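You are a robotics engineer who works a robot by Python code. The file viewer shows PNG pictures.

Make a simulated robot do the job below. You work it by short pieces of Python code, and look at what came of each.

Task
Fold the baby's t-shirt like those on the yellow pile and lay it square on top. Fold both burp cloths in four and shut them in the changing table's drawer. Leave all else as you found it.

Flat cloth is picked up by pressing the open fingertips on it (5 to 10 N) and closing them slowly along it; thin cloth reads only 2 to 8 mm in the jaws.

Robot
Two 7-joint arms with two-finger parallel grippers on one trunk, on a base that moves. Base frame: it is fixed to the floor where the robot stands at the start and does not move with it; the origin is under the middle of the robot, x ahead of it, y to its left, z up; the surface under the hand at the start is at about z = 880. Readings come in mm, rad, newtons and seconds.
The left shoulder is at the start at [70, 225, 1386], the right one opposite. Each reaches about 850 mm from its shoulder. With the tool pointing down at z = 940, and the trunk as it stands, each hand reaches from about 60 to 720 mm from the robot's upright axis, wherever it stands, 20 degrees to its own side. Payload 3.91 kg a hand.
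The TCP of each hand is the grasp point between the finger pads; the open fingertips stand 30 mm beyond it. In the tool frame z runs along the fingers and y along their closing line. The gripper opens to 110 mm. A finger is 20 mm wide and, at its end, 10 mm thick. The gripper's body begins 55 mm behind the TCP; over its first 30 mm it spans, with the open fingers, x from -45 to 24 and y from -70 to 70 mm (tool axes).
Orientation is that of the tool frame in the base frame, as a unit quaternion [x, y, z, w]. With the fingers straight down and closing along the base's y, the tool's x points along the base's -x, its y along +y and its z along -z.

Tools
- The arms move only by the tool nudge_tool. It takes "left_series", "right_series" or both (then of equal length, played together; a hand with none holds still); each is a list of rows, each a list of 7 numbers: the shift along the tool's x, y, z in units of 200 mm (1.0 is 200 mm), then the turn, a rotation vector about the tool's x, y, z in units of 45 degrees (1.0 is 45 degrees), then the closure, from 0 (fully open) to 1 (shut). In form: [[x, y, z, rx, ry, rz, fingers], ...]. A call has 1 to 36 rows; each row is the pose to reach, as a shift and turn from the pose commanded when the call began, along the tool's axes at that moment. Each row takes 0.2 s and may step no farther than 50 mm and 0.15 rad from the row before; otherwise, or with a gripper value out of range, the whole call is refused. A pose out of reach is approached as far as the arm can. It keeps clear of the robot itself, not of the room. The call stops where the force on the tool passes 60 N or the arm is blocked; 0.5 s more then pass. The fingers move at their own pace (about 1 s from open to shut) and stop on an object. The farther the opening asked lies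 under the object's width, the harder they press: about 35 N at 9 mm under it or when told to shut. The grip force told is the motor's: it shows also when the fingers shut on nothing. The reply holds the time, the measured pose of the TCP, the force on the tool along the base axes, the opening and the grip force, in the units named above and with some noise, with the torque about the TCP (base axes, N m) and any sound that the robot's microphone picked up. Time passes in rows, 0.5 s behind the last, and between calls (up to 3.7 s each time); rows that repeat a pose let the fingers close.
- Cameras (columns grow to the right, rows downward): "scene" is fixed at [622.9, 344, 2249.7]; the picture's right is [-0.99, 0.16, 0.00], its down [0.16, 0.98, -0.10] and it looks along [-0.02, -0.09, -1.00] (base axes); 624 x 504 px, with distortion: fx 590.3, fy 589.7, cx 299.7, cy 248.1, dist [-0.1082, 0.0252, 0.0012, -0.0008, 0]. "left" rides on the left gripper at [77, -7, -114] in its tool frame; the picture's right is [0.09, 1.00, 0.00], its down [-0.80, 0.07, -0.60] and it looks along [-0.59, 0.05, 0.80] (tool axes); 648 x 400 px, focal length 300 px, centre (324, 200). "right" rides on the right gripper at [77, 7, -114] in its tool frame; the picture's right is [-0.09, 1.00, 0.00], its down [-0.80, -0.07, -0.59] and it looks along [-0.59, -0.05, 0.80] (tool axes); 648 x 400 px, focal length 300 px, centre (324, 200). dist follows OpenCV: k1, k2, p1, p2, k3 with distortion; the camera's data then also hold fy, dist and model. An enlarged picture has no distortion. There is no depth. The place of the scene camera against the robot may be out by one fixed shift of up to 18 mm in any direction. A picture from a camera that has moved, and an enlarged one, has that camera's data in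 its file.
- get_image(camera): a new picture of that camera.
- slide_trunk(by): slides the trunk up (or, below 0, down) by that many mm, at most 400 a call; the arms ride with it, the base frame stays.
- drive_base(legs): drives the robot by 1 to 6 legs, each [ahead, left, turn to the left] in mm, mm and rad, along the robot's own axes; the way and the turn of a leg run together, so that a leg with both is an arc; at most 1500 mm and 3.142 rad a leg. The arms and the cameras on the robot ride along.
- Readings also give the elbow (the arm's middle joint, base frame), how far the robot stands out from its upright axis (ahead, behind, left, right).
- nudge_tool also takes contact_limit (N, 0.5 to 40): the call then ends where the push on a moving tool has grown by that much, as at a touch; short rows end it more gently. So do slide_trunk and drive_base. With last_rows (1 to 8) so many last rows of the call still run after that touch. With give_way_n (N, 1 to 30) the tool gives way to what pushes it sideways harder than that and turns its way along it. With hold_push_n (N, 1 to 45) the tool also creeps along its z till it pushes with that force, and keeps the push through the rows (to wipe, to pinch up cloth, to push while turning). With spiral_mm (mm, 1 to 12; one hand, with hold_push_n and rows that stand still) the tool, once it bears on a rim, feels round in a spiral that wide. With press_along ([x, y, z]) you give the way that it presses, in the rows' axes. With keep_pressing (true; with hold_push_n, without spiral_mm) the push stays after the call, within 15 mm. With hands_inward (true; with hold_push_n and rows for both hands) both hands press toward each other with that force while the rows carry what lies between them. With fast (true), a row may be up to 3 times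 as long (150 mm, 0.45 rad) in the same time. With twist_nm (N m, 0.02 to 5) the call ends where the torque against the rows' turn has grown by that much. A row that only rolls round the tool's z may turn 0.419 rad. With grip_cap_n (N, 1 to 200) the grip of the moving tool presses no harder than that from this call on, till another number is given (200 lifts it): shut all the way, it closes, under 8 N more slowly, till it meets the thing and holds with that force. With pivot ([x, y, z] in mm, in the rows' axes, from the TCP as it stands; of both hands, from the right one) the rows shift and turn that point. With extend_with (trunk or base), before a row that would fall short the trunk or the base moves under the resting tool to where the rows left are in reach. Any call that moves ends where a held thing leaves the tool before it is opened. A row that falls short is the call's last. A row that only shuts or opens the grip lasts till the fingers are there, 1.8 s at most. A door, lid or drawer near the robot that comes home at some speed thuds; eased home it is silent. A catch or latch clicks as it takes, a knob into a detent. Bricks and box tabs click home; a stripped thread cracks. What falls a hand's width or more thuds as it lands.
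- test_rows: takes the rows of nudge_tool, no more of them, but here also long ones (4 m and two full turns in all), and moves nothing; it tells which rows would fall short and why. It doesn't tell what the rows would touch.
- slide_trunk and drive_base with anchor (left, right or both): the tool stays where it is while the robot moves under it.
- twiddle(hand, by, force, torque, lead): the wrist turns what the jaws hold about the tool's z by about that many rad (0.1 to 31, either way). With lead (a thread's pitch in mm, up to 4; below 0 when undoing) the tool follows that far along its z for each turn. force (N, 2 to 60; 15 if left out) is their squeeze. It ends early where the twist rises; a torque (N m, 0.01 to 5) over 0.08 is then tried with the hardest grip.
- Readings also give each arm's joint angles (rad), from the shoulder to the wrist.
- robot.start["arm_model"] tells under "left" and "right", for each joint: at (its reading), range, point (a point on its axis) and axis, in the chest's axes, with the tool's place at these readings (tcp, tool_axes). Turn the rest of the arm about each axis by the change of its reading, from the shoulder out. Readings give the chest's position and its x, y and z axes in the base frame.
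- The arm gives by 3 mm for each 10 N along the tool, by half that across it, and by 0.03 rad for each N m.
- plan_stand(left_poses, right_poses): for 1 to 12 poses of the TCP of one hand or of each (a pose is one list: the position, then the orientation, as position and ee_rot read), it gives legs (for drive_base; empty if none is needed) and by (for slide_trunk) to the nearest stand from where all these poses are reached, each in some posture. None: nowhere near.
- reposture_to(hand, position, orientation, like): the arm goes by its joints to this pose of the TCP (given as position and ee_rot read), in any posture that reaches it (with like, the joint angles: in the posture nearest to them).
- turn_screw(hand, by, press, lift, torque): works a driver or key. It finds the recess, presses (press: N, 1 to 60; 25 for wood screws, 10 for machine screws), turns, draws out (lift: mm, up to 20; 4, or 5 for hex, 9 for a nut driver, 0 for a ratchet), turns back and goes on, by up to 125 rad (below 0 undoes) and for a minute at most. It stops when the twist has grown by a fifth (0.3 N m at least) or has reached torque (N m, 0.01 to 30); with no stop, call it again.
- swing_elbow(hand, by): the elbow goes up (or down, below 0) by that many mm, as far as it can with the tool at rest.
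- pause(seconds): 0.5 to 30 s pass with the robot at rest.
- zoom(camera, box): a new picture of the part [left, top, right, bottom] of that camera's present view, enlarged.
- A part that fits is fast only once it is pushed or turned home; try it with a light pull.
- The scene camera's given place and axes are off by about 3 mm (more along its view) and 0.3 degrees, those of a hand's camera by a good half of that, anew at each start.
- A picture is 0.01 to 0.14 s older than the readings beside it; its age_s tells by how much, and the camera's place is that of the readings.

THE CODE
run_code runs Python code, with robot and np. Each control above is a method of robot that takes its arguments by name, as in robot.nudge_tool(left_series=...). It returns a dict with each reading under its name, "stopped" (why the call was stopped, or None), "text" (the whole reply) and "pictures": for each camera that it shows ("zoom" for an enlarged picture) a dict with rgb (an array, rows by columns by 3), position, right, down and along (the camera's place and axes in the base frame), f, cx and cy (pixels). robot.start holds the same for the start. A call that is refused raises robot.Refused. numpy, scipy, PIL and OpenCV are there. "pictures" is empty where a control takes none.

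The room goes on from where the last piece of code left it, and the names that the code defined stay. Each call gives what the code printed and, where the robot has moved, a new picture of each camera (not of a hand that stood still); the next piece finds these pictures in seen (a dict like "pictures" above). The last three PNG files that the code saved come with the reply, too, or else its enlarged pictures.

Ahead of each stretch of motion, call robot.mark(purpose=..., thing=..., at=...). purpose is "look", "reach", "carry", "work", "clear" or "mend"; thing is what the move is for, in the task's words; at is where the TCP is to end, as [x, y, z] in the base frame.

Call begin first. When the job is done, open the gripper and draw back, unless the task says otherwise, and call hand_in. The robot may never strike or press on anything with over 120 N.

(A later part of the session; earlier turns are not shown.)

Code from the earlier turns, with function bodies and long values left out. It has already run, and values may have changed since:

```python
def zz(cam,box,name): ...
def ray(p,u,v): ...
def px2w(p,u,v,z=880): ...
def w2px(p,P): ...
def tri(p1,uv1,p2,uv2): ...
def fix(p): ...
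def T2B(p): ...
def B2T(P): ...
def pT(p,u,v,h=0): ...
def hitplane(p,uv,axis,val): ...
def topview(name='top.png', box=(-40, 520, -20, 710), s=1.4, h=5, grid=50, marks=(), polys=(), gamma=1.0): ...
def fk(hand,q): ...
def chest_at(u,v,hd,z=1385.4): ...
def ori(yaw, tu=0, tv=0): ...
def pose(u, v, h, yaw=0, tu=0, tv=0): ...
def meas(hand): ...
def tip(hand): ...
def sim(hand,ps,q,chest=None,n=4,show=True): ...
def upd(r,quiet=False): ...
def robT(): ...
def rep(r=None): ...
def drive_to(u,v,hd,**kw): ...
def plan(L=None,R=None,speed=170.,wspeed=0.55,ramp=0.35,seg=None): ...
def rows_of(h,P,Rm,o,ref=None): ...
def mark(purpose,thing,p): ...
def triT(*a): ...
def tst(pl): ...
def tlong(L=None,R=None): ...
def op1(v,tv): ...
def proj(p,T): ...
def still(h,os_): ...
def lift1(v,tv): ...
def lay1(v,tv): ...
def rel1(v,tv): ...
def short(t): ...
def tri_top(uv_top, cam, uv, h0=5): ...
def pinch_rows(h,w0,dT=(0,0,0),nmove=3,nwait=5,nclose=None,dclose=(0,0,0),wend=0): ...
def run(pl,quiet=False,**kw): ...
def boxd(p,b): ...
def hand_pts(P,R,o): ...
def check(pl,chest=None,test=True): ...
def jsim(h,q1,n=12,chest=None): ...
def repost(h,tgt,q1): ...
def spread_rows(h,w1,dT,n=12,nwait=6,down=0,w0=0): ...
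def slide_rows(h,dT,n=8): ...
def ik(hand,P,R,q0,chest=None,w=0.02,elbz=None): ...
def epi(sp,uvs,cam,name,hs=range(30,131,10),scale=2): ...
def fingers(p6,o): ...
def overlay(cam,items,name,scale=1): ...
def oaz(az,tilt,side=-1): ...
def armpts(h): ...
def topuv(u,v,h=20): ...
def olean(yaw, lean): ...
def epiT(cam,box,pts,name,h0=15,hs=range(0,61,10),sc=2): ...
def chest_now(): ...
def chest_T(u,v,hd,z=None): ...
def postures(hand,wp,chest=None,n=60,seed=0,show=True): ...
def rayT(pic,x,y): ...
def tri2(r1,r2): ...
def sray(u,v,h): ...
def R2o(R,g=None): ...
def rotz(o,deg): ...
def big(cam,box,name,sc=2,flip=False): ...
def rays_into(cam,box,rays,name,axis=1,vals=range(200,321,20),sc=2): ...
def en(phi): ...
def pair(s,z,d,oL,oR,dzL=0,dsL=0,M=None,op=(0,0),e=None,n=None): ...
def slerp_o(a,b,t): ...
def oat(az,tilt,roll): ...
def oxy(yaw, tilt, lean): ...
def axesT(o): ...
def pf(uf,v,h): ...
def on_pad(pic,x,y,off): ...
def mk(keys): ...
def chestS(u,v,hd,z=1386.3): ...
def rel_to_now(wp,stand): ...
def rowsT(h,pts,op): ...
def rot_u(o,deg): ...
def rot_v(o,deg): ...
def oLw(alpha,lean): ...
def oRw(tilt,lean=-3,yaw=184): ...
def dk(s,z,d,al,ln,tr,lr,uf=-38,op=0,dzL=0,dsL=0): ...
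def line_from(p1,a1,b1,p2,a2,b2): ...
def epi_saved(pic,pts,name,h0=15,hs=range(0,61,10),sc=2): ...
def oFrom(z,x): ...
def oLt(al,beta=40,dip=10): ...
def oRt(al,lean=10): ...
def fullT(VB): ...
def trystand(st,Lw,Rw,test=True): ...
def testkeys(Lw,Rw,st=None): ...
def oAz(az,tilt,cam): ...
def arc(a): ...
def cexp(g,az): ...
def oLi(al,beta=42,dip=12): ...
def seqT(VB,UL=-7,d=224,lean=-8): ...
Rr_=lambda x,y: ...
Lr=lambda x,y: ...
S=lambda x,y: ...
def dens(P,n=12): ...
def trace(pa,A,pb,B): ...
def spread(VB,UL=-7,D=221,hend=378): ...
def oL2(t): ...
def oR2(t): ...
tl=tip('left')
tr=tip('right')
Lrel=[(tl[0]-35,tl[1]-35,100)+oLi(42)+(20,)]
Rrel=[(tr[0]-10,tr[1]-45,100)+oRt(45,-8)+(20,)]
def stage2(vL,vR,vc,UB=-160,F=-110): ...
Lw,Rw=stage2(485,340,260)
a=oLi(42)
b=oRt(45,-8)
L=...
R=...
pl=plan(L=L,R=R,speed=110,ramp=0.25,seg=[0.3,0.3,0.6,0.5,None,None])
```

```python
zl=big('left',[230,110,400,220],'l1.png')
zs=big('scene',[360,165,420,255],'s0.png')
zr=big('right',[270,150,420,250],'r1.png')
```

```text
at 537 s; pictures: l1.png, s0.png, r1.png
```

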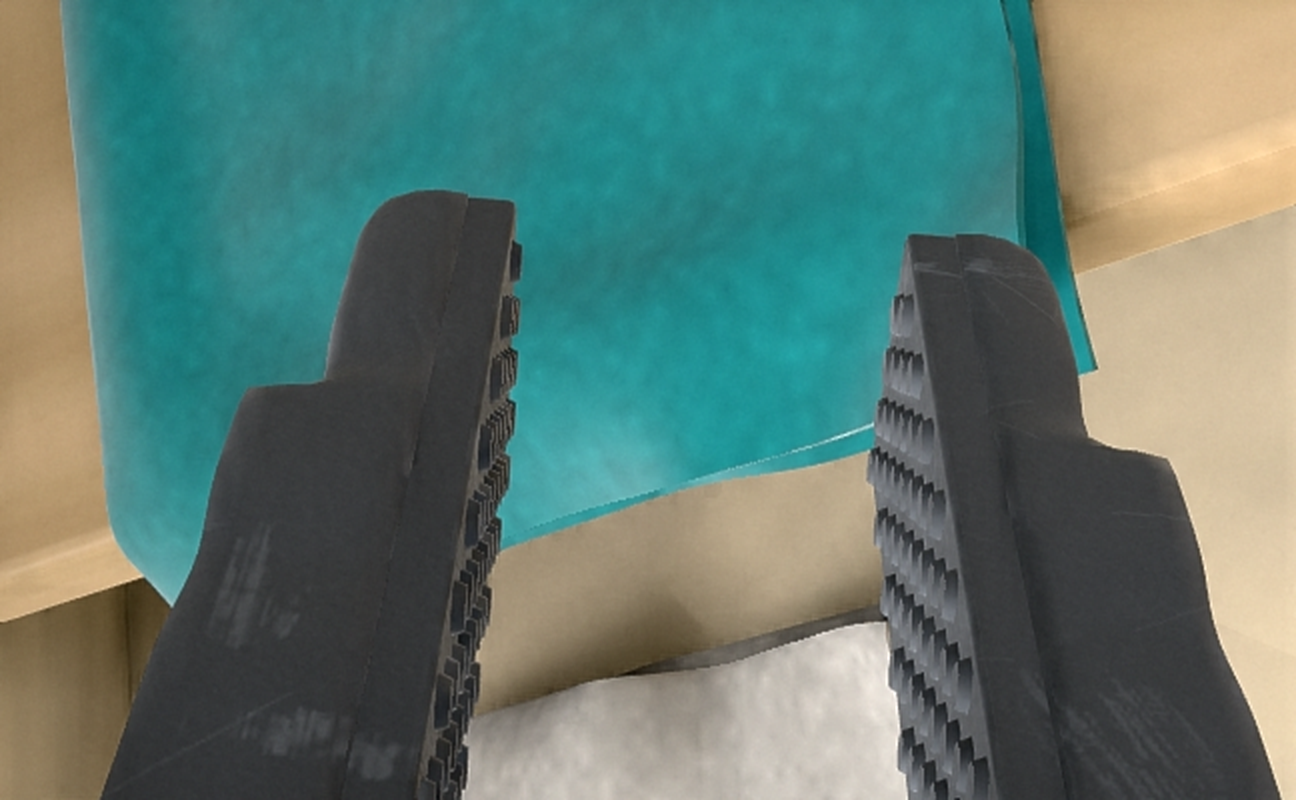

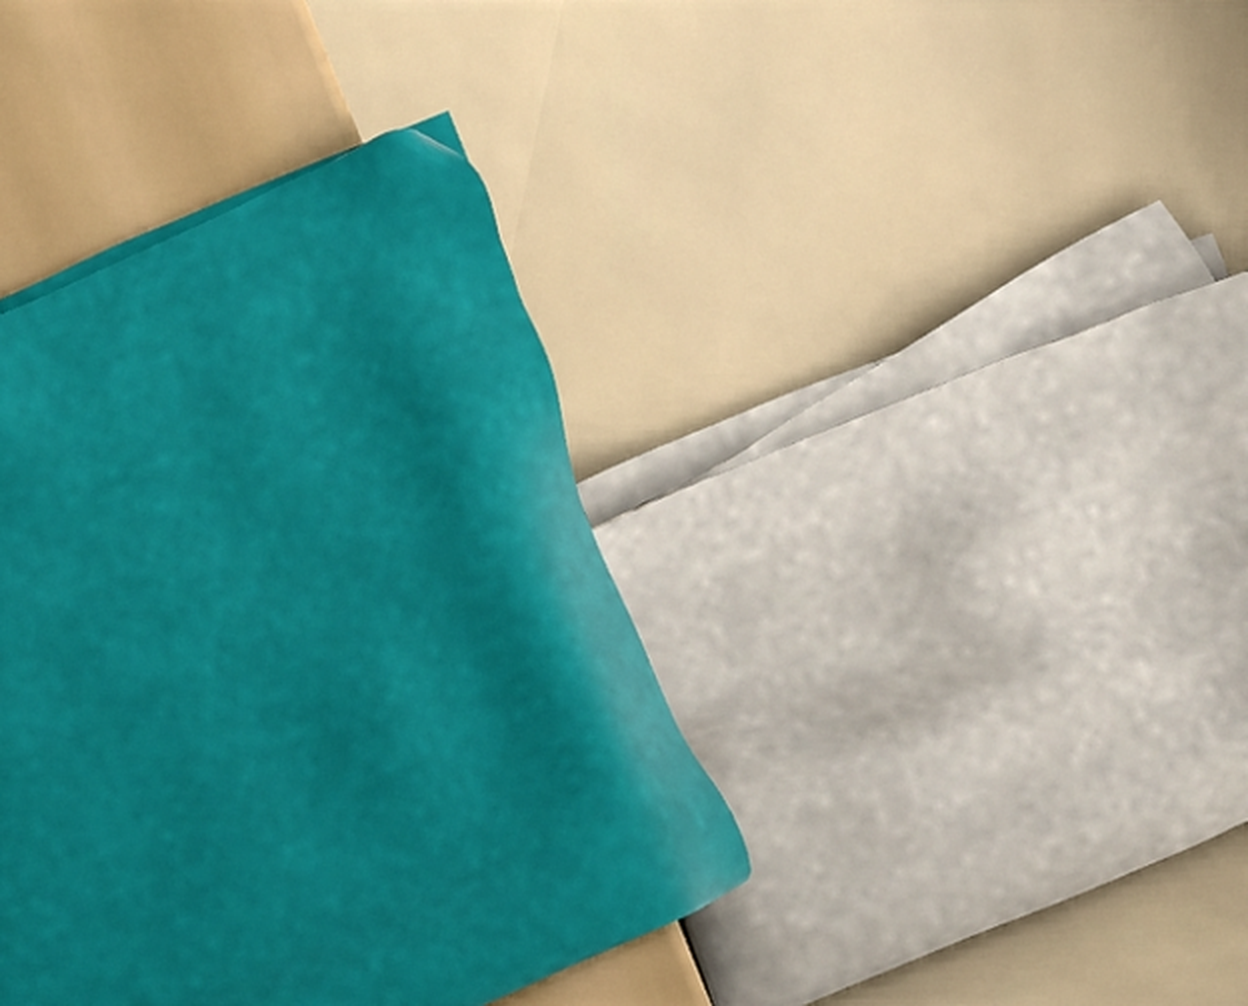

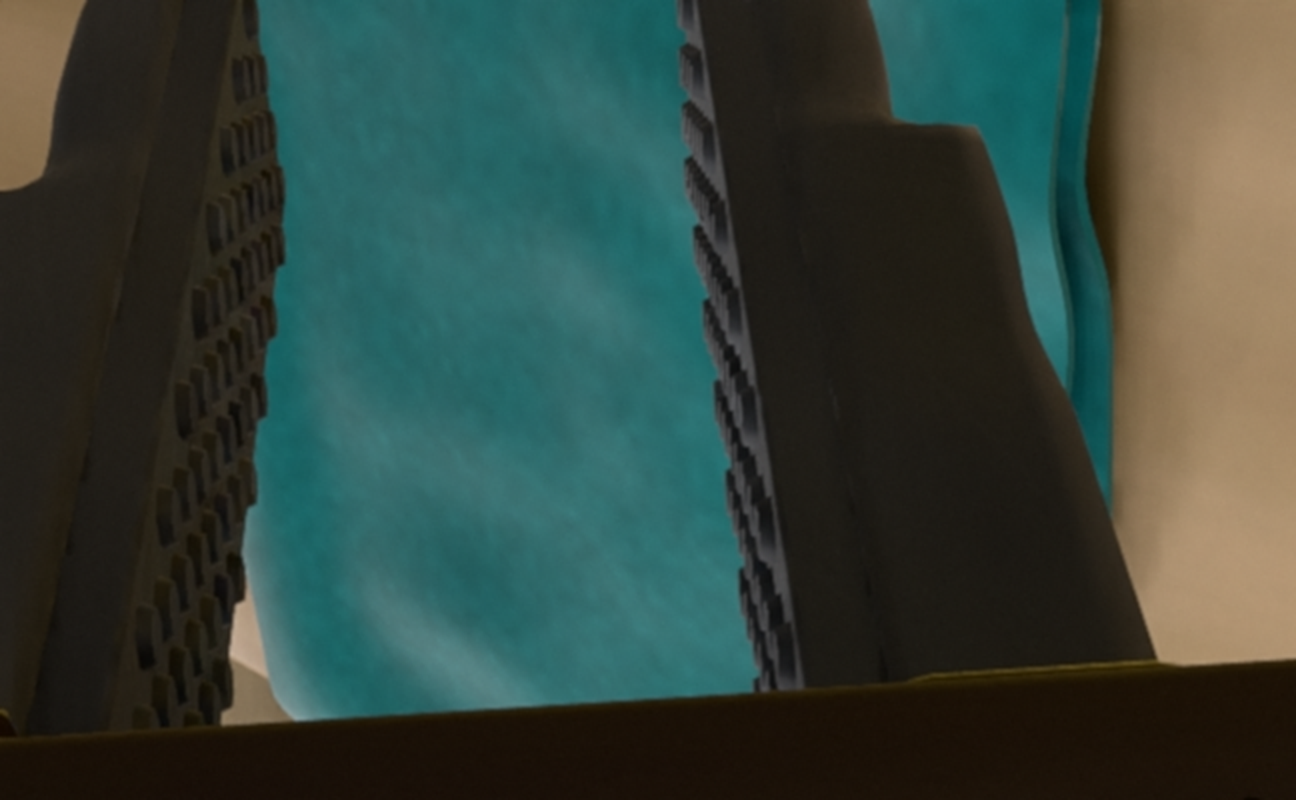

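```python
mark('reach','teal burp cloth, overhanging end',(-8,485,0)+oL2(66))
r=drive_to(-585,300,5)
print(axesT(R2o(meas('left')[1],(0,0,0))),axesT(R2o(meas('right')[1],(0,0,0))))
```

```text
leg [-104.68  285.13] -0.7547660026729298
  > stops so far: 1
left tip [-204.5  227.8  105. ] yaw 97 tu -52 tv 23 open 26.5 grip 0.0 F [ 0.8 -0.3  0.4] elb [-251.  577.  405.] q [ 1.25  0.13 -2.22  1.98 -0.06 -1.42 -1.98]
right tip [-27.4  66.2 109.2] yaw 131 tu -40 tv -31 open 26.7 grip 0.0 F [1.3 2.1 0. ] elb [-423. -197.  432.] q [ 0.43  1.32 -0.95  1.86 -0.35 -0.14 -0.5 ]
t 539.2 robot [-583.3  301.2    4.2] chest z 1388.1
[array([ 0.1 , -0.87,  0.49]), array([-0.63, -0.44, -0.64]), array([ 0.77, -0.25, -0.59])] [array([ 0.65, -0.76,  0.09]), array([-0.49, -0.51, -0.71]), array([ 0.58,  0.42, -0.7 ])]
at 539 s; pictures: scene, right, left
```

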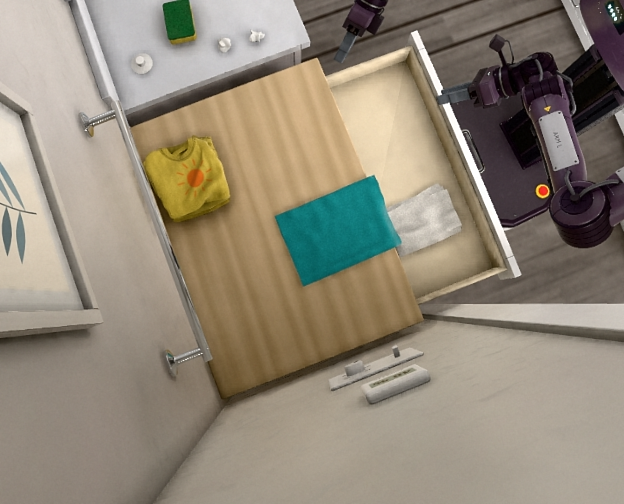

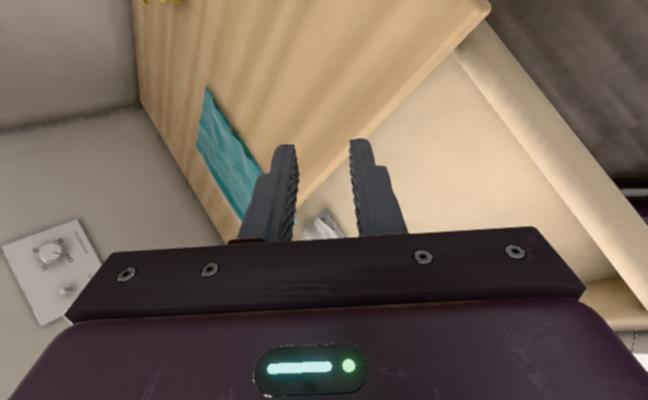

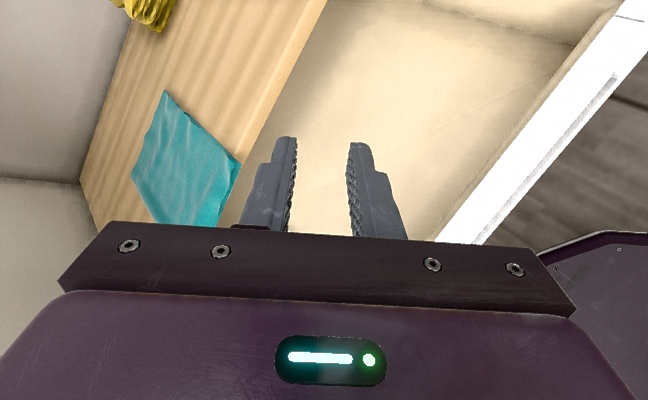

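```python
oLa=R2o(meas('left')[1],(0,0,0)); oRa=R2o(meas('right')[1],(0,0,0))
L=[(-140,370,85)+slerp_o(oLa,oL2(66),0.5)+(32,),(-75,475,28)+slerp_o(oLa,oL2(66),0.95)+(36,),(-50,484,14)+oL2(66)+(36,)]
R=[(-65,190,80)+slerp_o(oRa,oR2(66),0.5)+(32,),(-70,325,30)+slerp_o(oRa,oR2(66),0.95)+(36,),(-50,336,18)+oR2(66)+(36,)]
print(axesT(L[0][3:6]))
pl=plan(L=L,R=R,speed=170,wspeed=0.68)
ok=check(pl)
Lw,Rw=stage2(484,336,260)
print(testkeys(L+Lw[1:],R+Rw[1:]))
pl2=plan(L=L+Lw[1:],R=R+Rw[1:],speed=200,wspeed=0.68); check(pl2,test=False)
```

```text
[array([0.46, 0.25, 0.85]), array([-0.08, -0.94,  0.32]), array([ 0.88, -0.22, -0.41])]
left 22 rows; err [21. 11.] table 1000000000 {'drawerfront': (53, 'hand', 20)} end elbow [-299.  674.  377.] q [ 1.11  0.48 -2.51  1.5   0.92 -0.98  0.01]
right 22 rows; err [0. 0.] table 1000000000 {'drawerfront': (57, 'hand', 21)} end elbow [-407.   71.  220.] q [ 0.26  0.12 -1.31  1.23  1.08 -0.56 -1.06]
between arms (-13, 'j5', 'wrist', 18)
left hand would fall short: row 7, 8, 9, 10, 11, 12, 13, 14, 15, 16, 17, 18, 19, 20, 21, 22 (row 7: joint 3 at its end (1 is at the shoulder); short by 4.0 mm and 0.035 rad | right hand would fall short: row 17, 18, 19, 20, 21, 22 (row 17: the arm would meet the other arm; short by 3.0 mm and 0.0 rad
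every row is in reach
left 48 rows; err [24.5  9.7] table 1000000000 {'drawerfront': (10, 'hand', 47), 'handle': (53, 'hand', 47)} end elbow [-245.  524.  402.] q [ 1.25 -0.04 -2.45  1.41 -0.56 -0.8   1.37]
right 48 rows; err [0. 0.] table 1000000000 {'drawerfront': (10, 'hand', 47)} end elbow [-579.   88.  222.] q [-0.36 -0.03 -0.28  1.64  0.38 -0.66 -1.61]
between arms (-26, 'j5', 'wrist', 20)
at 539 s; pictures: scene
```

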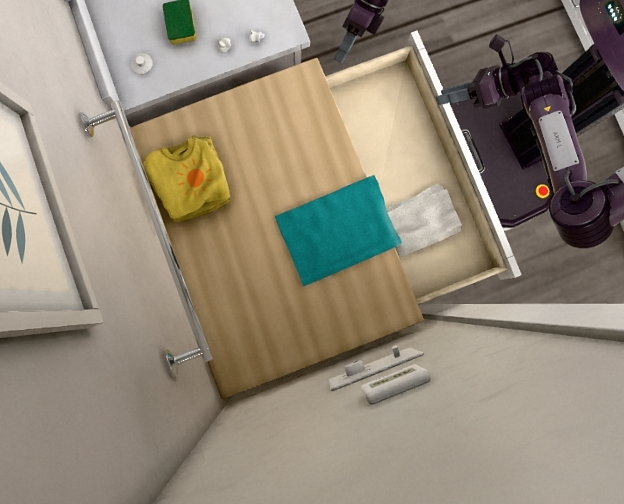

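```python
print(np.array(robot.start['arm_model']['left']['range']).round(2).T)
o=postures('left',(-8,484,0)+oL2(66),n=50)
for nm,mid in [('rollfirst',[(-170,300,100,0.6),(-90,440,45,1.0)]),('movefirst',[(-110,420,80,0.3),(-70,480,40,0.8)]),('even',[(-127,356,70,0.5),(-65,470,25,0.9)]),('fwd',[(-90,330,100,0.45),(-60,460,40,0.9)])]:
    L=[m[:3]+slerp_o(oLa,oL2(66),m[3])+(32,) for m in mid]+[(-50,484,14)+oL2(66)+(36,)]
    pl=plan(L=L,R=R,speed=170,wspeed=0.68); print(nm); ok=check(pl)
```

```text
[[-1.15 -0.4  -2.57  0.03 -1.47 -2.01 -3.  ]
 [ 2.97  2.57  2.57  2.51  1.47  2.01  3.  ]]
[-0.14 -0.34  0.19  1.41 -0.16 -0.13 -1.95] elb [-538.  432.  226.] margin 0.07 camOK
[-0.15 -0.25  0.08  1.42 -0.08 -0.12 -1.85] elb [-544.  455.  220.] margin 0.15 camOK
[-0.12  0.06 -0.29  1.41  0.19 -0.14 -1.48] elb [-542.  540.  211.] margin 0.46 camOK
[-0.11  0.07 -0.3   1.41  0.19 -0.14 -1.47] elb [-542.  542.  211.] margin 0.47 camOK
[-0.07  0.18 -0.44  1.41  0.29 -0.17 -1.33] elb [-533.  573.  214.] margin 0.58 camOK
[-0.04  0.24 -0.53  1.4   0.35 -0.19 -1.26] elb [-525.  590.  217.] margin 0.64 camOK
[-0.03  0.26 -0.56  1.4   0.37 -0.2  -1.23] elb [-522.  596.  218.] margin 0.66 camOK
[ 0.07  0.38 -0.78  1.39  0.48 -0.26 -1.05] elb [-499.  630.  229.] margin 0.78 camOK
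[ 0.1   0.41 -0.84  1.38  0.51 -0.28 -1.  ] elb [-492.  639.  233.] margin 0.81 camOK
[ 1.16  0.4  -2.54  1.36  0.69 -0.96  0.29] elb [-283.  652.  384.] margin 0.03 camOK
[ 1.04  0.48 -2.34  1.35  0.75 -0.86  0.07] elb [-307.  671.  361.] margin 0.22 camOK
[ 1.03  0.49 -2.33  1.34  0.75 -0.85  0.06] elb [-309.  672.  360.] margin 0.24 camOK
[ 1.01  0.5  -2.3   1.34  0.76 -0.84  0.03] elb [-313.  675.  356.] margin 0.27 camOK
[ 1.    0.5  -2.27  1.34  0.76 -0.83  0.01] elb [-316.  676.  354.] margin 0.29 camOK
[ 0.94  0.53 -2.18  1.34  0.77 -0.78 -0.08] elb [-328.  682.  344.] margin 0.39 camOK
[ 0.92  0.54 -2.14  1.34  0.77 -0.77 -0.1 ] elb [-332.  683.  340.] margin 0.42 camOK
[ 0.51  0.59 -1.52  1.35  0.72 -0.51 -0.54] elb [-410.  688.  284.] margin 0.75 camOK
[ 0.81  0.57 -1.98  1.34  0.77 -0.7  -0.23] elb [-353.  689.  324.] margin 0.59 camOK
[ 0.78  0.58 -1.93  1.34  0.77 -0.68 -0.26] elb [-359.  690.  320.] margin 0.64 camOK
[ 0.58  0.59 -1.63  1.35  0.74 -0.56 -0.47] elb [-396.  690.  293.] margin 0.73 camOK
[ 0.73  0.59 -1.86  1.34  0.76 -0.65 -0.31] elb [-367.  691.  314.] margin 0.70 camOK
[ 0.69  0.59 -1.79  1.34  0.76 -0.62 -0.36] elb [-376.  691.  307.] margin 0.71 camOK
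rollfirst
left 24 rows; err [14.   8.8] table 1000000000 {'drawerfront': (54, 'hand', 23)} end elbow [-296.  671.  380.] q [ 1.13  0.47 -2.53  1.5   0.92 -0.99  0.04]
right 24 rows; err [0. 0.] table 1000000000 {'drawerfront': (57, 'hand', 22)} end elbow [-407.   71.  220.] q [ 0.26  0.12 -1.31  1.23  1.08 -0.56 -1.06]
between arms (-23, 'wrist', 'wrist', 21)
left hand would fall short: row 19, 20, 21, 22, 23, 24 (row 19: joint 3 at its end (1 is at the shoulder); short by 6.0 mm and 0.035 rad | right hand would fall short: row 21, 22, 23, 24 (row 21: the arm would meet the other arm; short by 4.0 mm and 0.017 rad
movefirst
left 22 rows; err [31.4 13.5] table 1000000000 {'drawerfront': (54, 'hand', 20)} end elbow [-315.  685.  364.] q [ 1.04  0.53 -2.4   1.5   0.94 -0.92 -0.09]
right 22 rows; err [0. 0.] table 1000000000 {'drawerfront': (57, 'hand', 19)} end elbow [-406.   71.  221.] q [ 0.27  0.12 -1.31  1.23  1.08 -0.56 -1.06]
between arms (-27, 'j5', 'wrist', 17)
every row is in reach
even
left 22 rows; err [28.1 12.8] table 1000000000 {'drawerfront': (51, 'hand', 19)} end elbow [-306.  679.  371.] q [ 1.08  0.5  -2.46  1.5   0.93 -0.95 -0.03]
right 22 rows; err [0. 0.] table 1000000000 {'drawerfront': (57, 'hand', 20)} end elbow [-407.   71.  220.] q [ 0.26  0.12 -1.31  1.23  1.08 -0.56 -1.06]
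between arms (-26, 'j5', 'wrist', 17)
left hand would fall short: row 7, 8, 9, 10, 11, 12, 13, 14, 15, 16, 17, 18, 19, 20, 21, 22 (row 7: joint 3 at its end (1 is at the shoulder); short by 7.0 mm and 0.052 rad | right hand would fall short: row 15, 16, 17, 18, 19, 20, 21, 22 (row 15: the arm would meet the other arm; short by 5.0 mm and 0.017 rad
fwd
left 22 rows; err [0. 0.] table 1000000000 {'drawerfront': (54, 'hand', 21)} end elbow [-340.  698.  346.] q [ 0.92  0.6  -2.21  1.5   0.94 -0.83 -0.23]
right 22 rows; err [0. 0.] table 1000000000 {'drawerfront': (57, 'hand', 20)} end elbow [-407.   71.  220.] q [ 0.26  0.12 -1.31  1.23  1.08 -0.56 -1.06]
between arms (32, 'wrist', 'wrist', 20)
every row is in reach
at 539 s; pictures: scene
```

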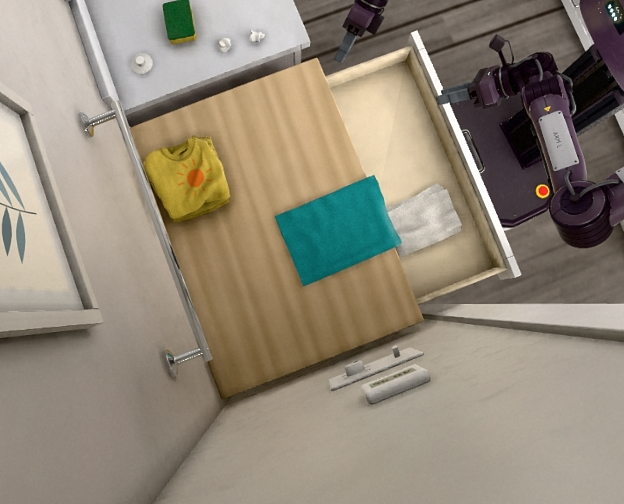

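```python
mid=[(-90,330,100,0.45),(-60,460,40,0.9)]
L=[m[:3]+slerp_o(oLa,oL2(66),m[3])+(32,) for m in mid]+[(-50,484,14)+oL2(66)+(36,)]
pl=plan(L=L,R=R,speed=170,wspeed=0.68)
if check(pl):
    mark('reach','teal burp cloth, overhanging end',(-8,484,0)+oL2(66))
    r=run(pl)
    zl=big('left',[200,20,460,220],'l1.png')
    zr=big('right',[200,20,460,220],'r1.png')
```

```text
left 22 rows; err [0. 0.] table 1000000000 {'drawerfront': (54, 'hand', 21)} end elbow [-340.  698.  346.] q [ 0.92  0.6  -2.21  1.5   0.94 -0.83 -0.23]
right 22 rows; err [0. 0.] table 1000000000 {'drawerfront': (57, 'hand', 20)} end elbow [-407.   71.  220.] q [ 0.26  0.12 -1.31  1.23  1.08 -0.56 -1.06]
between arms (32, 'wrist', 'wrist', 20)
every row is in reach
  > left joints allow a turn about the tool's z of: [2.967, -4.712]
  > right joints allow a turn about the tool's z of: [2.269, -4.887]
  > stops so far: 1
left tip [-50.9 484.9  14.1] yaw -90 tu -66 tv 0 open 35.4 grip 0.0 F [ 1.  -0.9  0.1] elb [-381.  712.  319.] q [ 0.73  0.65 -1.94  1.51  0.91 -0.71 -0.42]
right tip [-51.  338.2  18.8] yaw 90 tu -66 tv 0 open 35.8 grip 0.0 F [0.9 1.9 0.5] elb [-414.   72.  221.] q [ 0.25  0.12 -1.29  1.25  1.08 -0.54 -1.08]
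t 545.2 robot [-583.4  301.3    4.2] chest z 1387.9
at 545 s; pictures: scene, right, left, l1.png, r1.png
```

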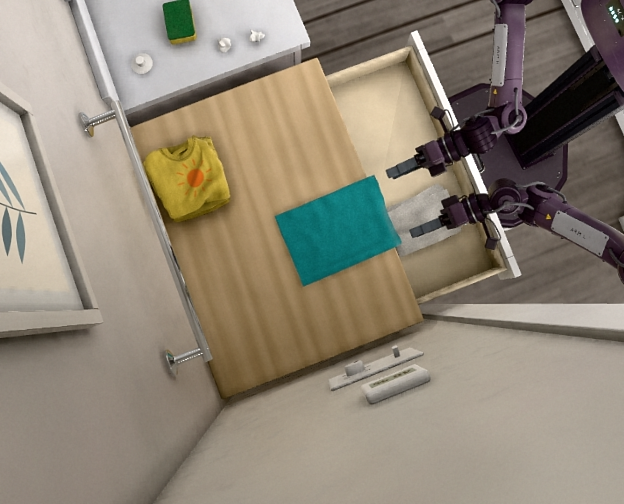

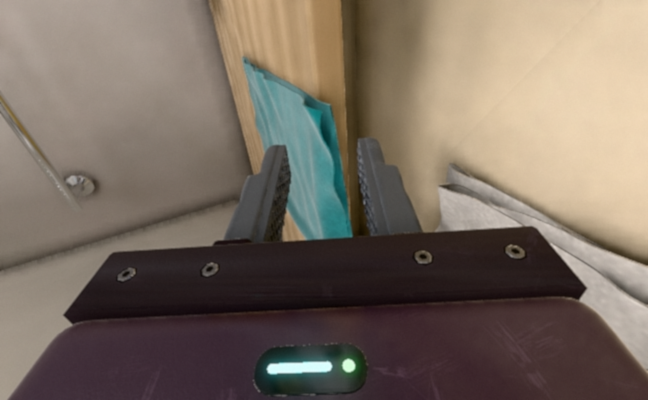

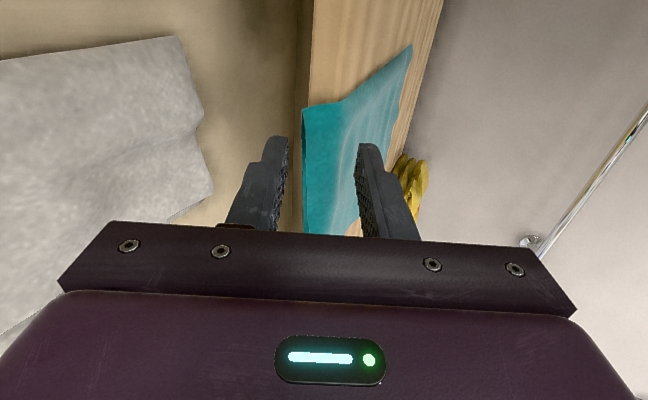

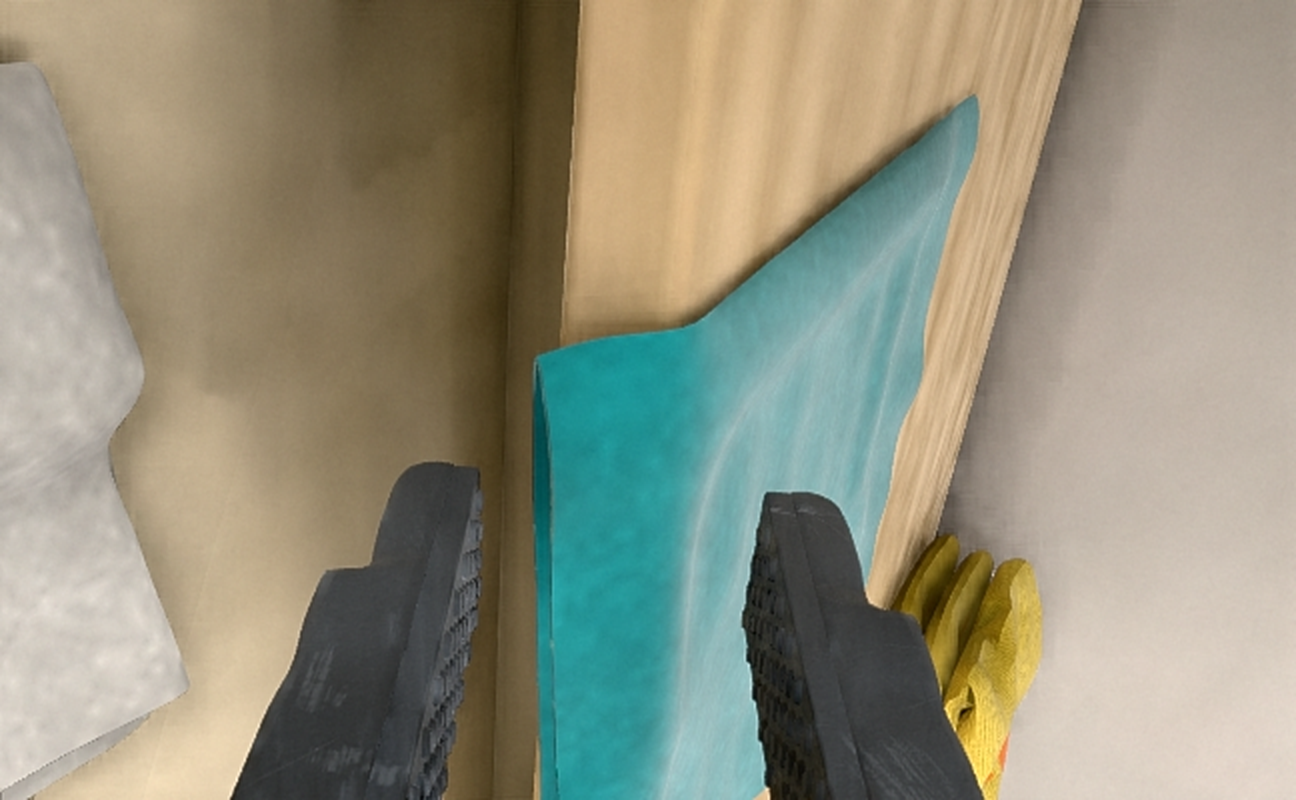

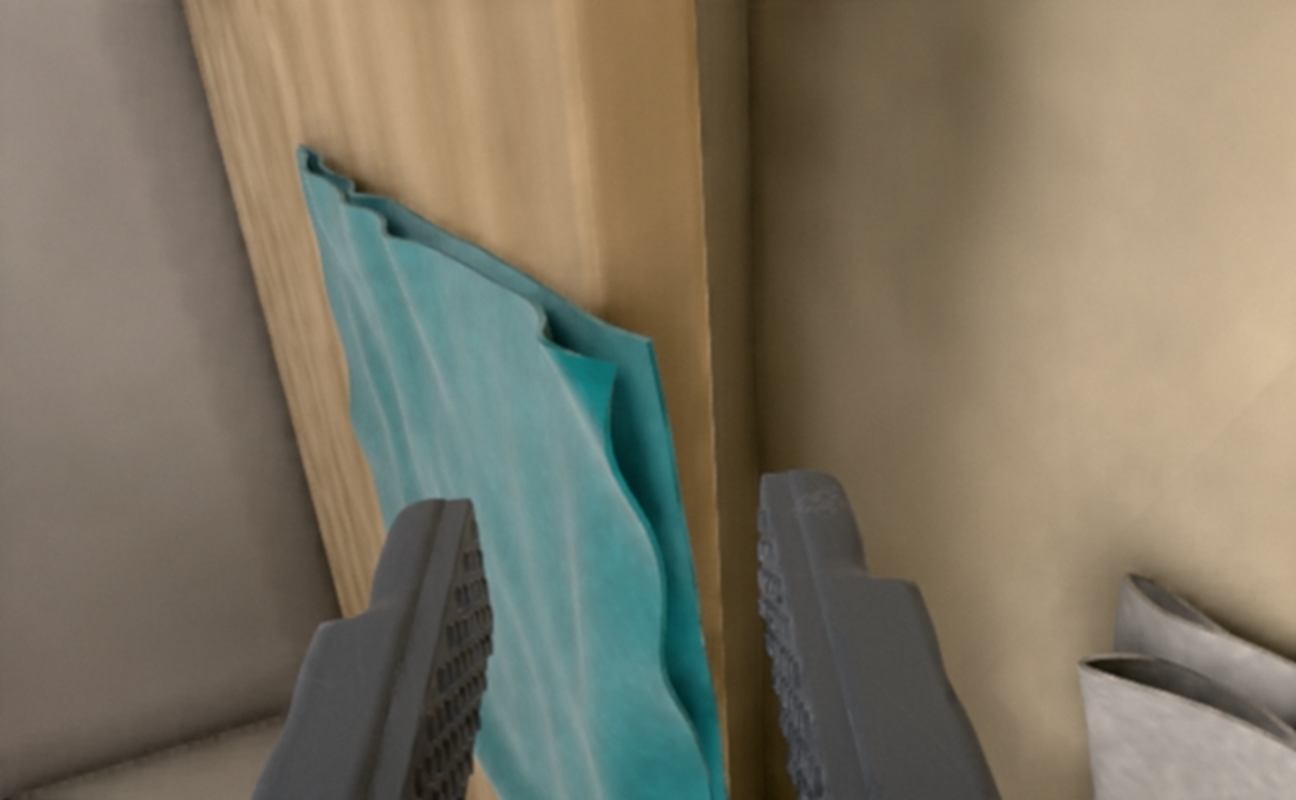

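```python
zs=big('scene',[360,165,420,255],'s0.png')
for nm,a,b in [('fold corner',rayT(zl,538/2,358/2),rayT(zs,749/2,878/2)),('lower corner',rayT(zr,651/2,340/2),rayT(zs,449/2,111/2)),('top corner',rayT(zr,616/2,364/2),rayT(zs,440/2,143/2))]:
    X,e=tri2(a,b); print(nm,X.round(1),round(e,1))
def atv(ray,v): c,d=ray; return (c+d*(v-c[1])/d[1]).round(1)
def atu(ray,u): c,d=ray; return (c+d*(u-c[0])/d[0]).round(1)
for px in [(533,400),(534,500),(537,600),(548,600),(539,700),(540,790)]:
    print(px,[atu(rayT(zl,px[0]/2,px[1]/2),u) for u in(-22,-18)])
print('table lower edge L',[atu(rayT(zl,566/2,250/2),u) for u in(-3,)], 'R',[atu(rayT(zr,703/2,200/2),u) for u in(-3,)])
print('table upper edge L',[pT(zl,690/2,200/2,-1).round(1)], 'R',[pT(zr,592/2,200/2,-1).round(1)])
for px in [(680,520),(700,620),(715,720),(610,440),(655,545),(664,660)]:
    print(px,[atu(rayT(zr,px[0]/2,px[1]/2),u) for u in(-21,)])
```

```text
fold corner [-24.  496.1 -15. ] 1.6
lower corner [-22.3 322.3  -0.4] 0.6
top corner [-16.9 327.7   3.2] 1.3
(533, 400) [array([-22. , 487.5, -16.6]), array([-18. , 485.7, -18.6])]
(534, 500) [array([-22. , 470.3, -15.5]), array([-18. , 468. , -17.5])]
(537, 600) [array([-22. , 451.3, -13.9]), array([-18. , 448.6, -15.9])]
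(548, 600) [array([-22. , 452. , -11.8]), array([-18. , 449.3, -13.7])]
(539, 700) [array([-22. , 430.1, -12.4]), array([-18. , 426.9, -14.3])]
(540, 790) [array([-22. , 408.7, -11. ]), array([-18. , 405. , -12.9])]
table lower edge L [array([ -3. , 505.6, -21.4])] R [array([ -3. , 309.6, -19.6])]
table upper edge L [array([ -3., 517.,  -1.])] R [array([ -2.2, 306.5,  -1. ])]
(680, 520) [array([-21. , 354. ,  -3.8])]
(700, 620) [array([-21. , 374.5,  -6.3])]
(715, 720) [array([-21. , 397.4,  -8.2])]
(610, 440) [array([-21. , 337. ,   7.2])]
(655, 545) [array([-21. , 357.3,   1.1])]
(664, 660) [array([-21. , 380.4,   1.2])]
at 545 s; pictures: s0.png
```

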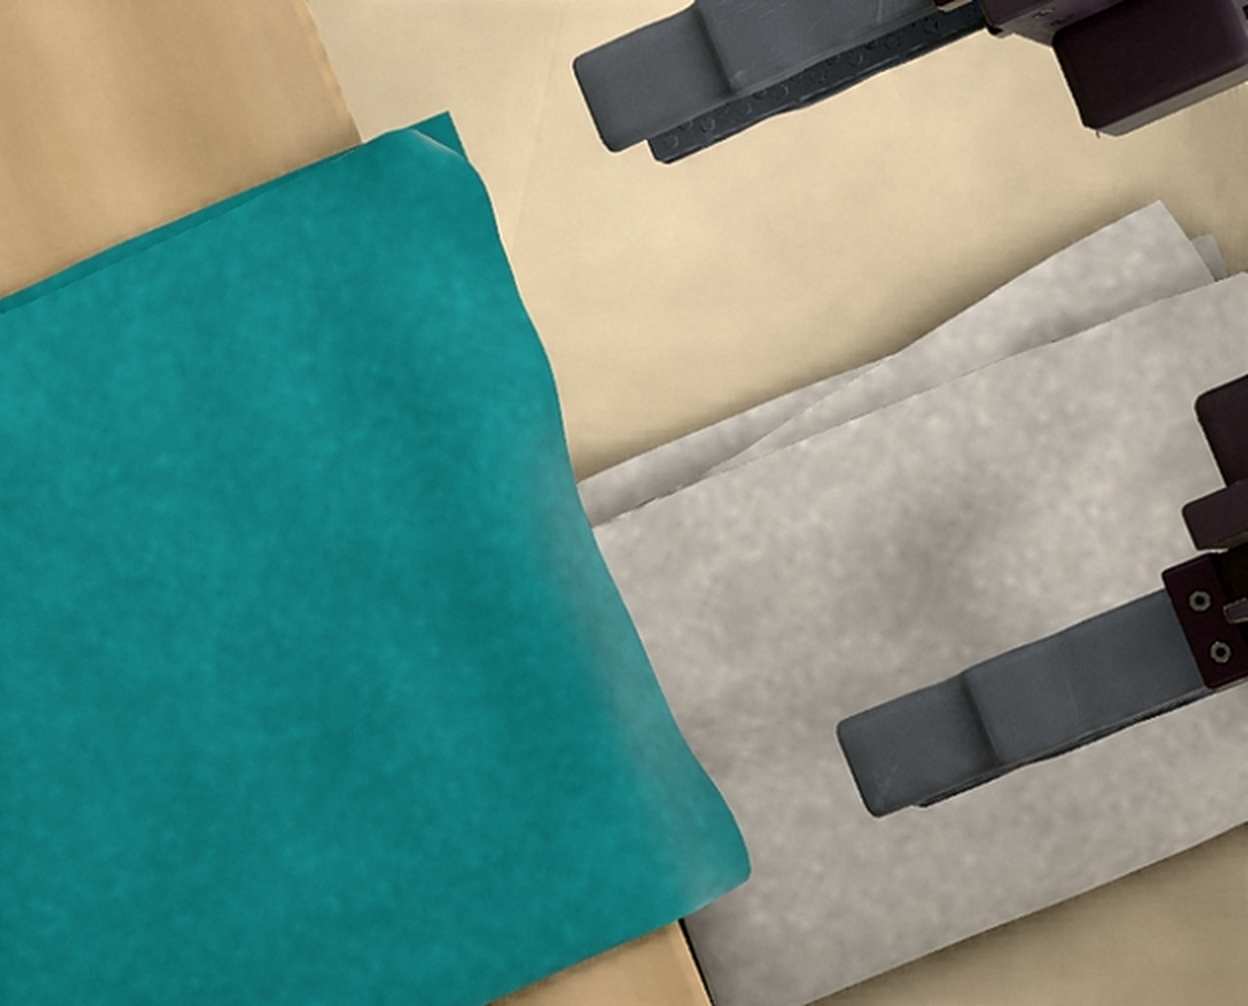

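```python
def oL2(t,l=-4): return oxy(-90,-t,l)
def oR2(t,l=-4): return oxy(90,t,l)
print(axesT(oL2(66)),axesT(oR2(66)))
vL,vR=483,344
La=[(-34,vL,-2)+oL2(66)+(44,),(-20,vL,-5.5)+oL2(66)+(44,),(-1,vL,-5.5)+oL2(66)+(44,)]
Ra=[(-34,vR,9)+oR2(66)+(38,),(-20,vR,4)+oR2(66)+(38,),(0,vR,3.5)+oR2(66)+(38,)]
Lc=[(-5.6,vL,4)+oL2(66)+(20,),(-9,vL,6.5)+oL2(66)+(3,)]
Rc_=[(-3.2,vR,6)+oR2(66)+(20,),(-6.5,vR,7)+oR2(66)+(3,)]
pl=plan(L=La,R=Ra,speed=50); check(pl)
Lw,Rw=stage2(vL,vR,260)
pl2=plan(L=La+Lc+Lw[2:],R=Ra+Rc_+Rw[2:],speed=300,wspeed=0.68); check(pl2)
```

```text
[array([ 0.06,  1.  , -0.03]), array([ 0.41, -0.  ,  0.91]), array([ 0.91, -0.07, -0.41])] [array([ 0.06, -1.  , -0.03]), array([-0.41, -0.  , -0.91]), array([ 0.91,  0.07, -0.41])]
left 8 rows; err [0. 0.] table 1000000000 {'drawerfront': (51, 'hand', 1)} end elbow [-364.  696.  317.] q [ 0.76  0.59 -1.88  1.3   0.71 -0.57 -0.24]
right 8 rows; err [0. 0.] table 1000000000 {'drawerfront': (57, 'hand', 0)} end elbow [-388.   79.  228.] q [ 0.33  0.11 -1.22  1.1   0.85 -0.48 -0.92]
between arms (33, 'wrist', 'wrist', 0)
every row is in reach
left 28 rows; err [0. 0.] table 1000000000 {'drawerfront': (9, 'hand', 27), 'handle': (53, 'hand', 27)} end elbow [-251.  556.  392.] q [ 1.22  0.05 -2.4   1.43 -0.41 -0.81  1.17]
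right 28 rows; err [0. 0.] table 1000000000 {'drawerfront': (9, 'hand', 27)} end elbow [-589.  118.  227.] q [-0.39 -0.13 -0.13  1.66  0.2  -0.65 -1.66]
between arms (38, 'wrist', 'wrist', 0)
every row is in reach
at 545 s; pictures: scene
```

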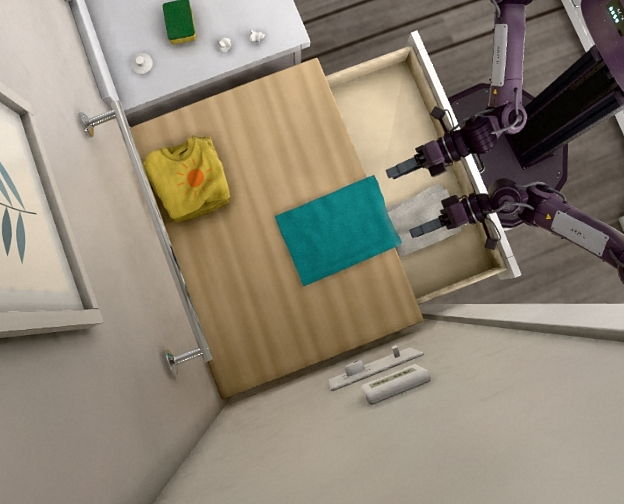

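```python
pl=plan(L=La,R=Ra,speed=50)
mark('reach','teal burp cloth, overhanging end',La[-1])
r=run(pl,contact_limit=10)
zl=big('left',[220,60,440,220],'l1.png')
zr=big('right',[220,60,440,220],'r1.png')
```

```text
> left joints allow a turn about the tool's z of: [3.316, -4.712]
  > right joints allow a turn about the tool's z of: [1.745, -4.363]
  > stops so far: 1
left tip [ -1.4 482.3  -5.3] yaw -93 tu -66 tv 9 open 42.4 grip 0.1 F [-0.2 -1.3  0.6] elb [-369.  696.  315.] q [ 0.74  0.58 -1.87  1.31  0.73 -0.57 -0.27]
right tip [  0.2 343.6   3.4] yaw 94 tu -66 tv -10 open 38.8 grip 0.1 F [0.4 2.8 0.4] elb [-391.   77.  228.] q [ 0.32  0.11 -1.22  1.12  0.85 -0.47 -0.93]
t 548.1 robot [-583.4  301.3    4.2] chest z 1387.9
at 548 s; pictures: scene, right, left, l1.png, r1.png
```

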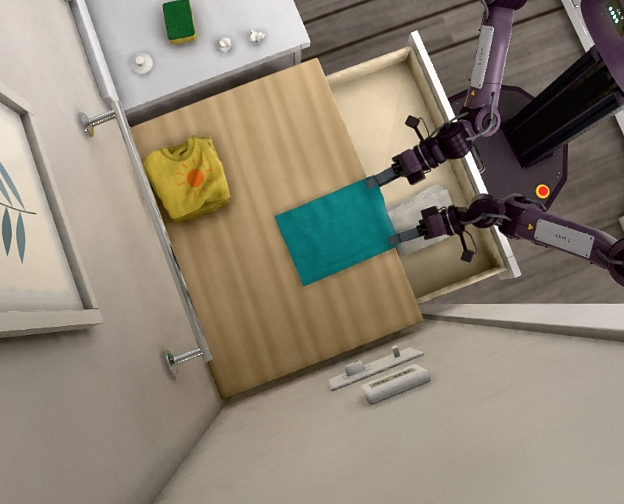

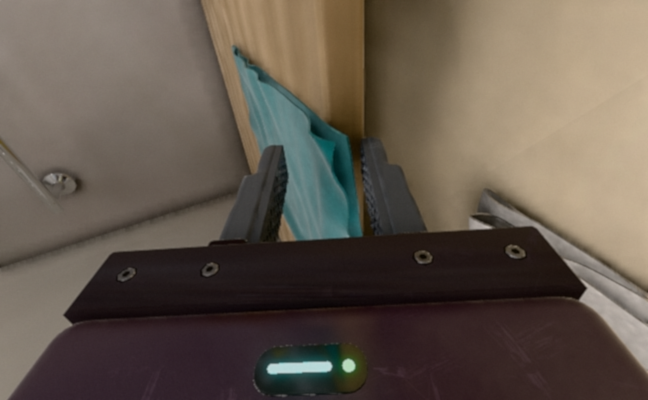

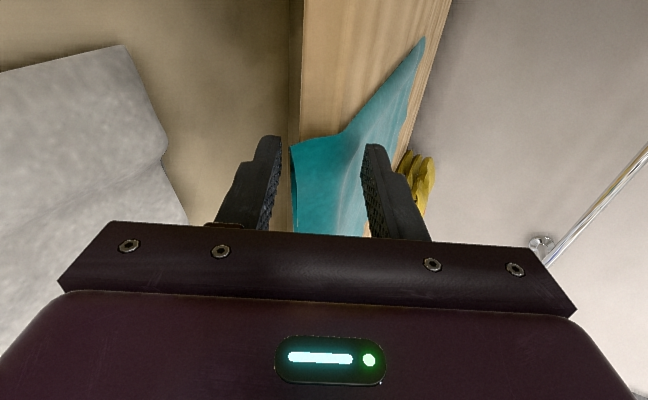

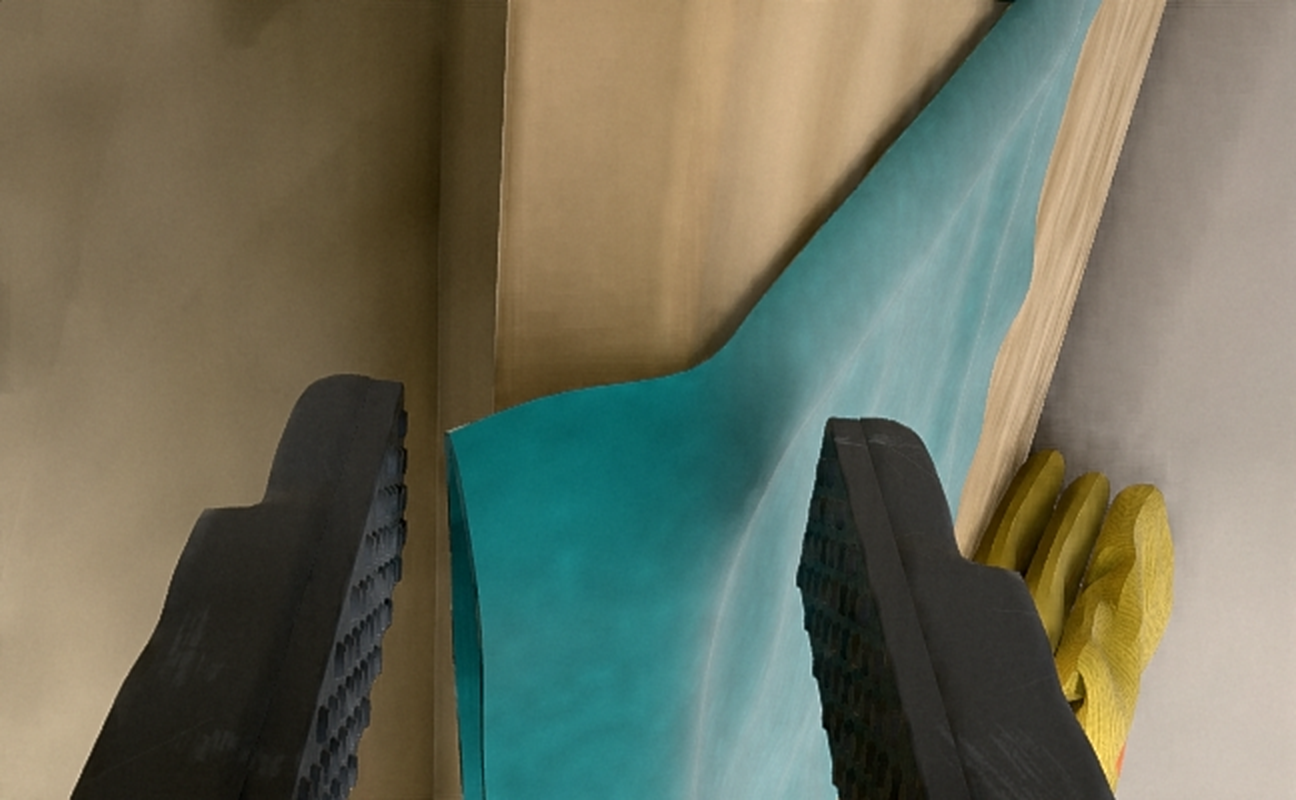

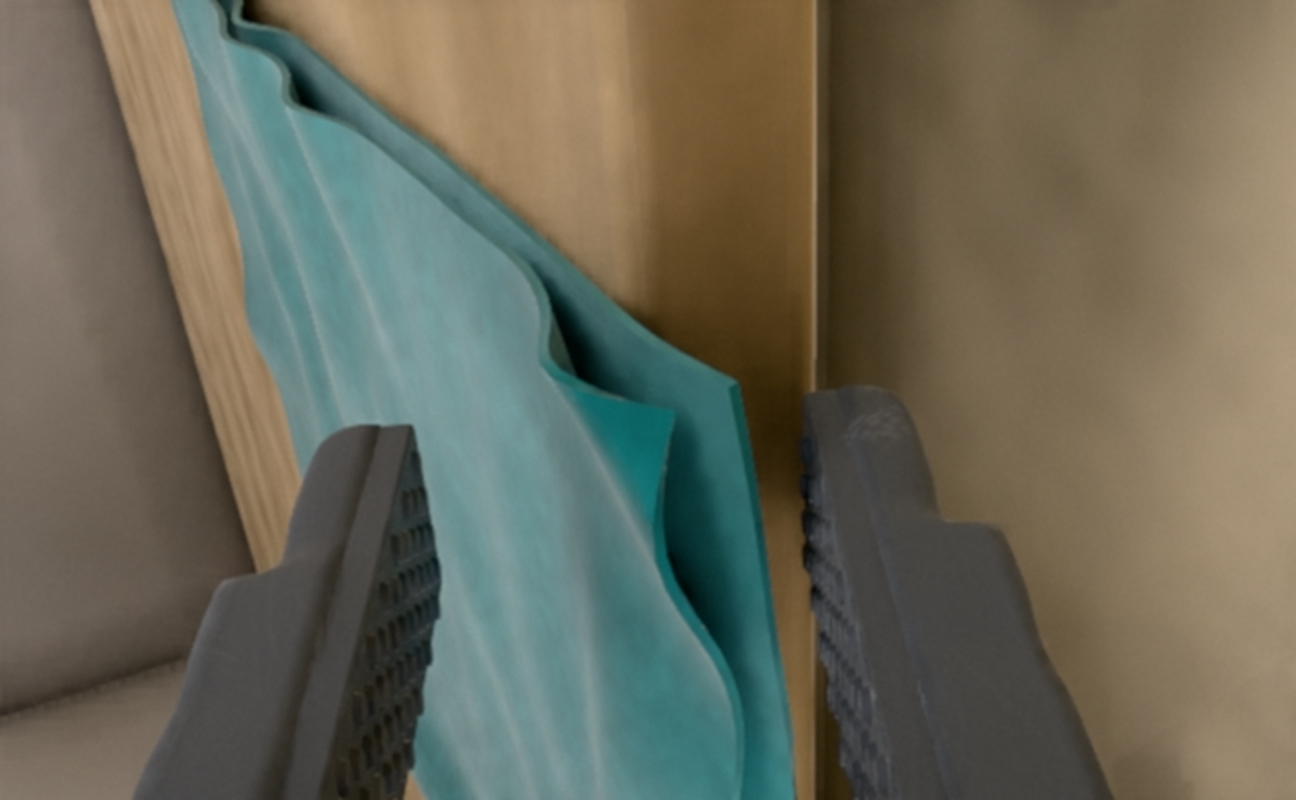

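```python
Lc=[(-5.6,vL,3)+oL2(66)+(22,),(-8.5,vL,6.5)+oL2(66)+(8,),(-8.8,vL,6.5)+oL2(66)+(0,)]
Rc_=[(-3.0,vR,6)+oR2(66)+(22,),(-6.0,vR,7)+oR2(66)+(8,),(-6.3,vR,7)+oR2(66)+(0,)]
pl=plan(L=Lc,R=Rc_,speed=50,ramp=0.1,seg=[0.8,0.7,0.6])
r=run(pl)
zl=big('left',[220,60,440,220],'l1.png')
zr=big('right',[220,60,440,220],'r1.png')
topview('t0.png',box=(-80,260,280,560),s=3,h=4,grid=20)
```

```text
> left joints allow a turn about the tool's z of: [3.142, -4.712]
  > right joints allow a turn about the tool's z of: [1.92, -4.363]
  > stops so far: 1
left tip [ -8.5 483.5   6.2] yaw -94 tu -66 tv 10 open 9.2 grip 34.9 F [ 1.1 -2.  -1.3] elb [-369.  706.  324.] q [ 0.78  0.63 -1.9   1.39  0.73 -0.6  -0.27]
right tip [ -6.  344.5   6.6] yaw 94 tu -66 tv -10 open 2.7 grip 35.0 F [ 1.2  0.7 -0.3] elb [-391.   73.  228.] q [ 0.32  0.13 -1.24  1.15  0.87 -0.5  -0.93]
t 551.3 robot [-583.4  301.3    4.2] chest z 1387.9
at 551 s; pictures: scene, right, left, l1.png, r1.png, t0.png
```

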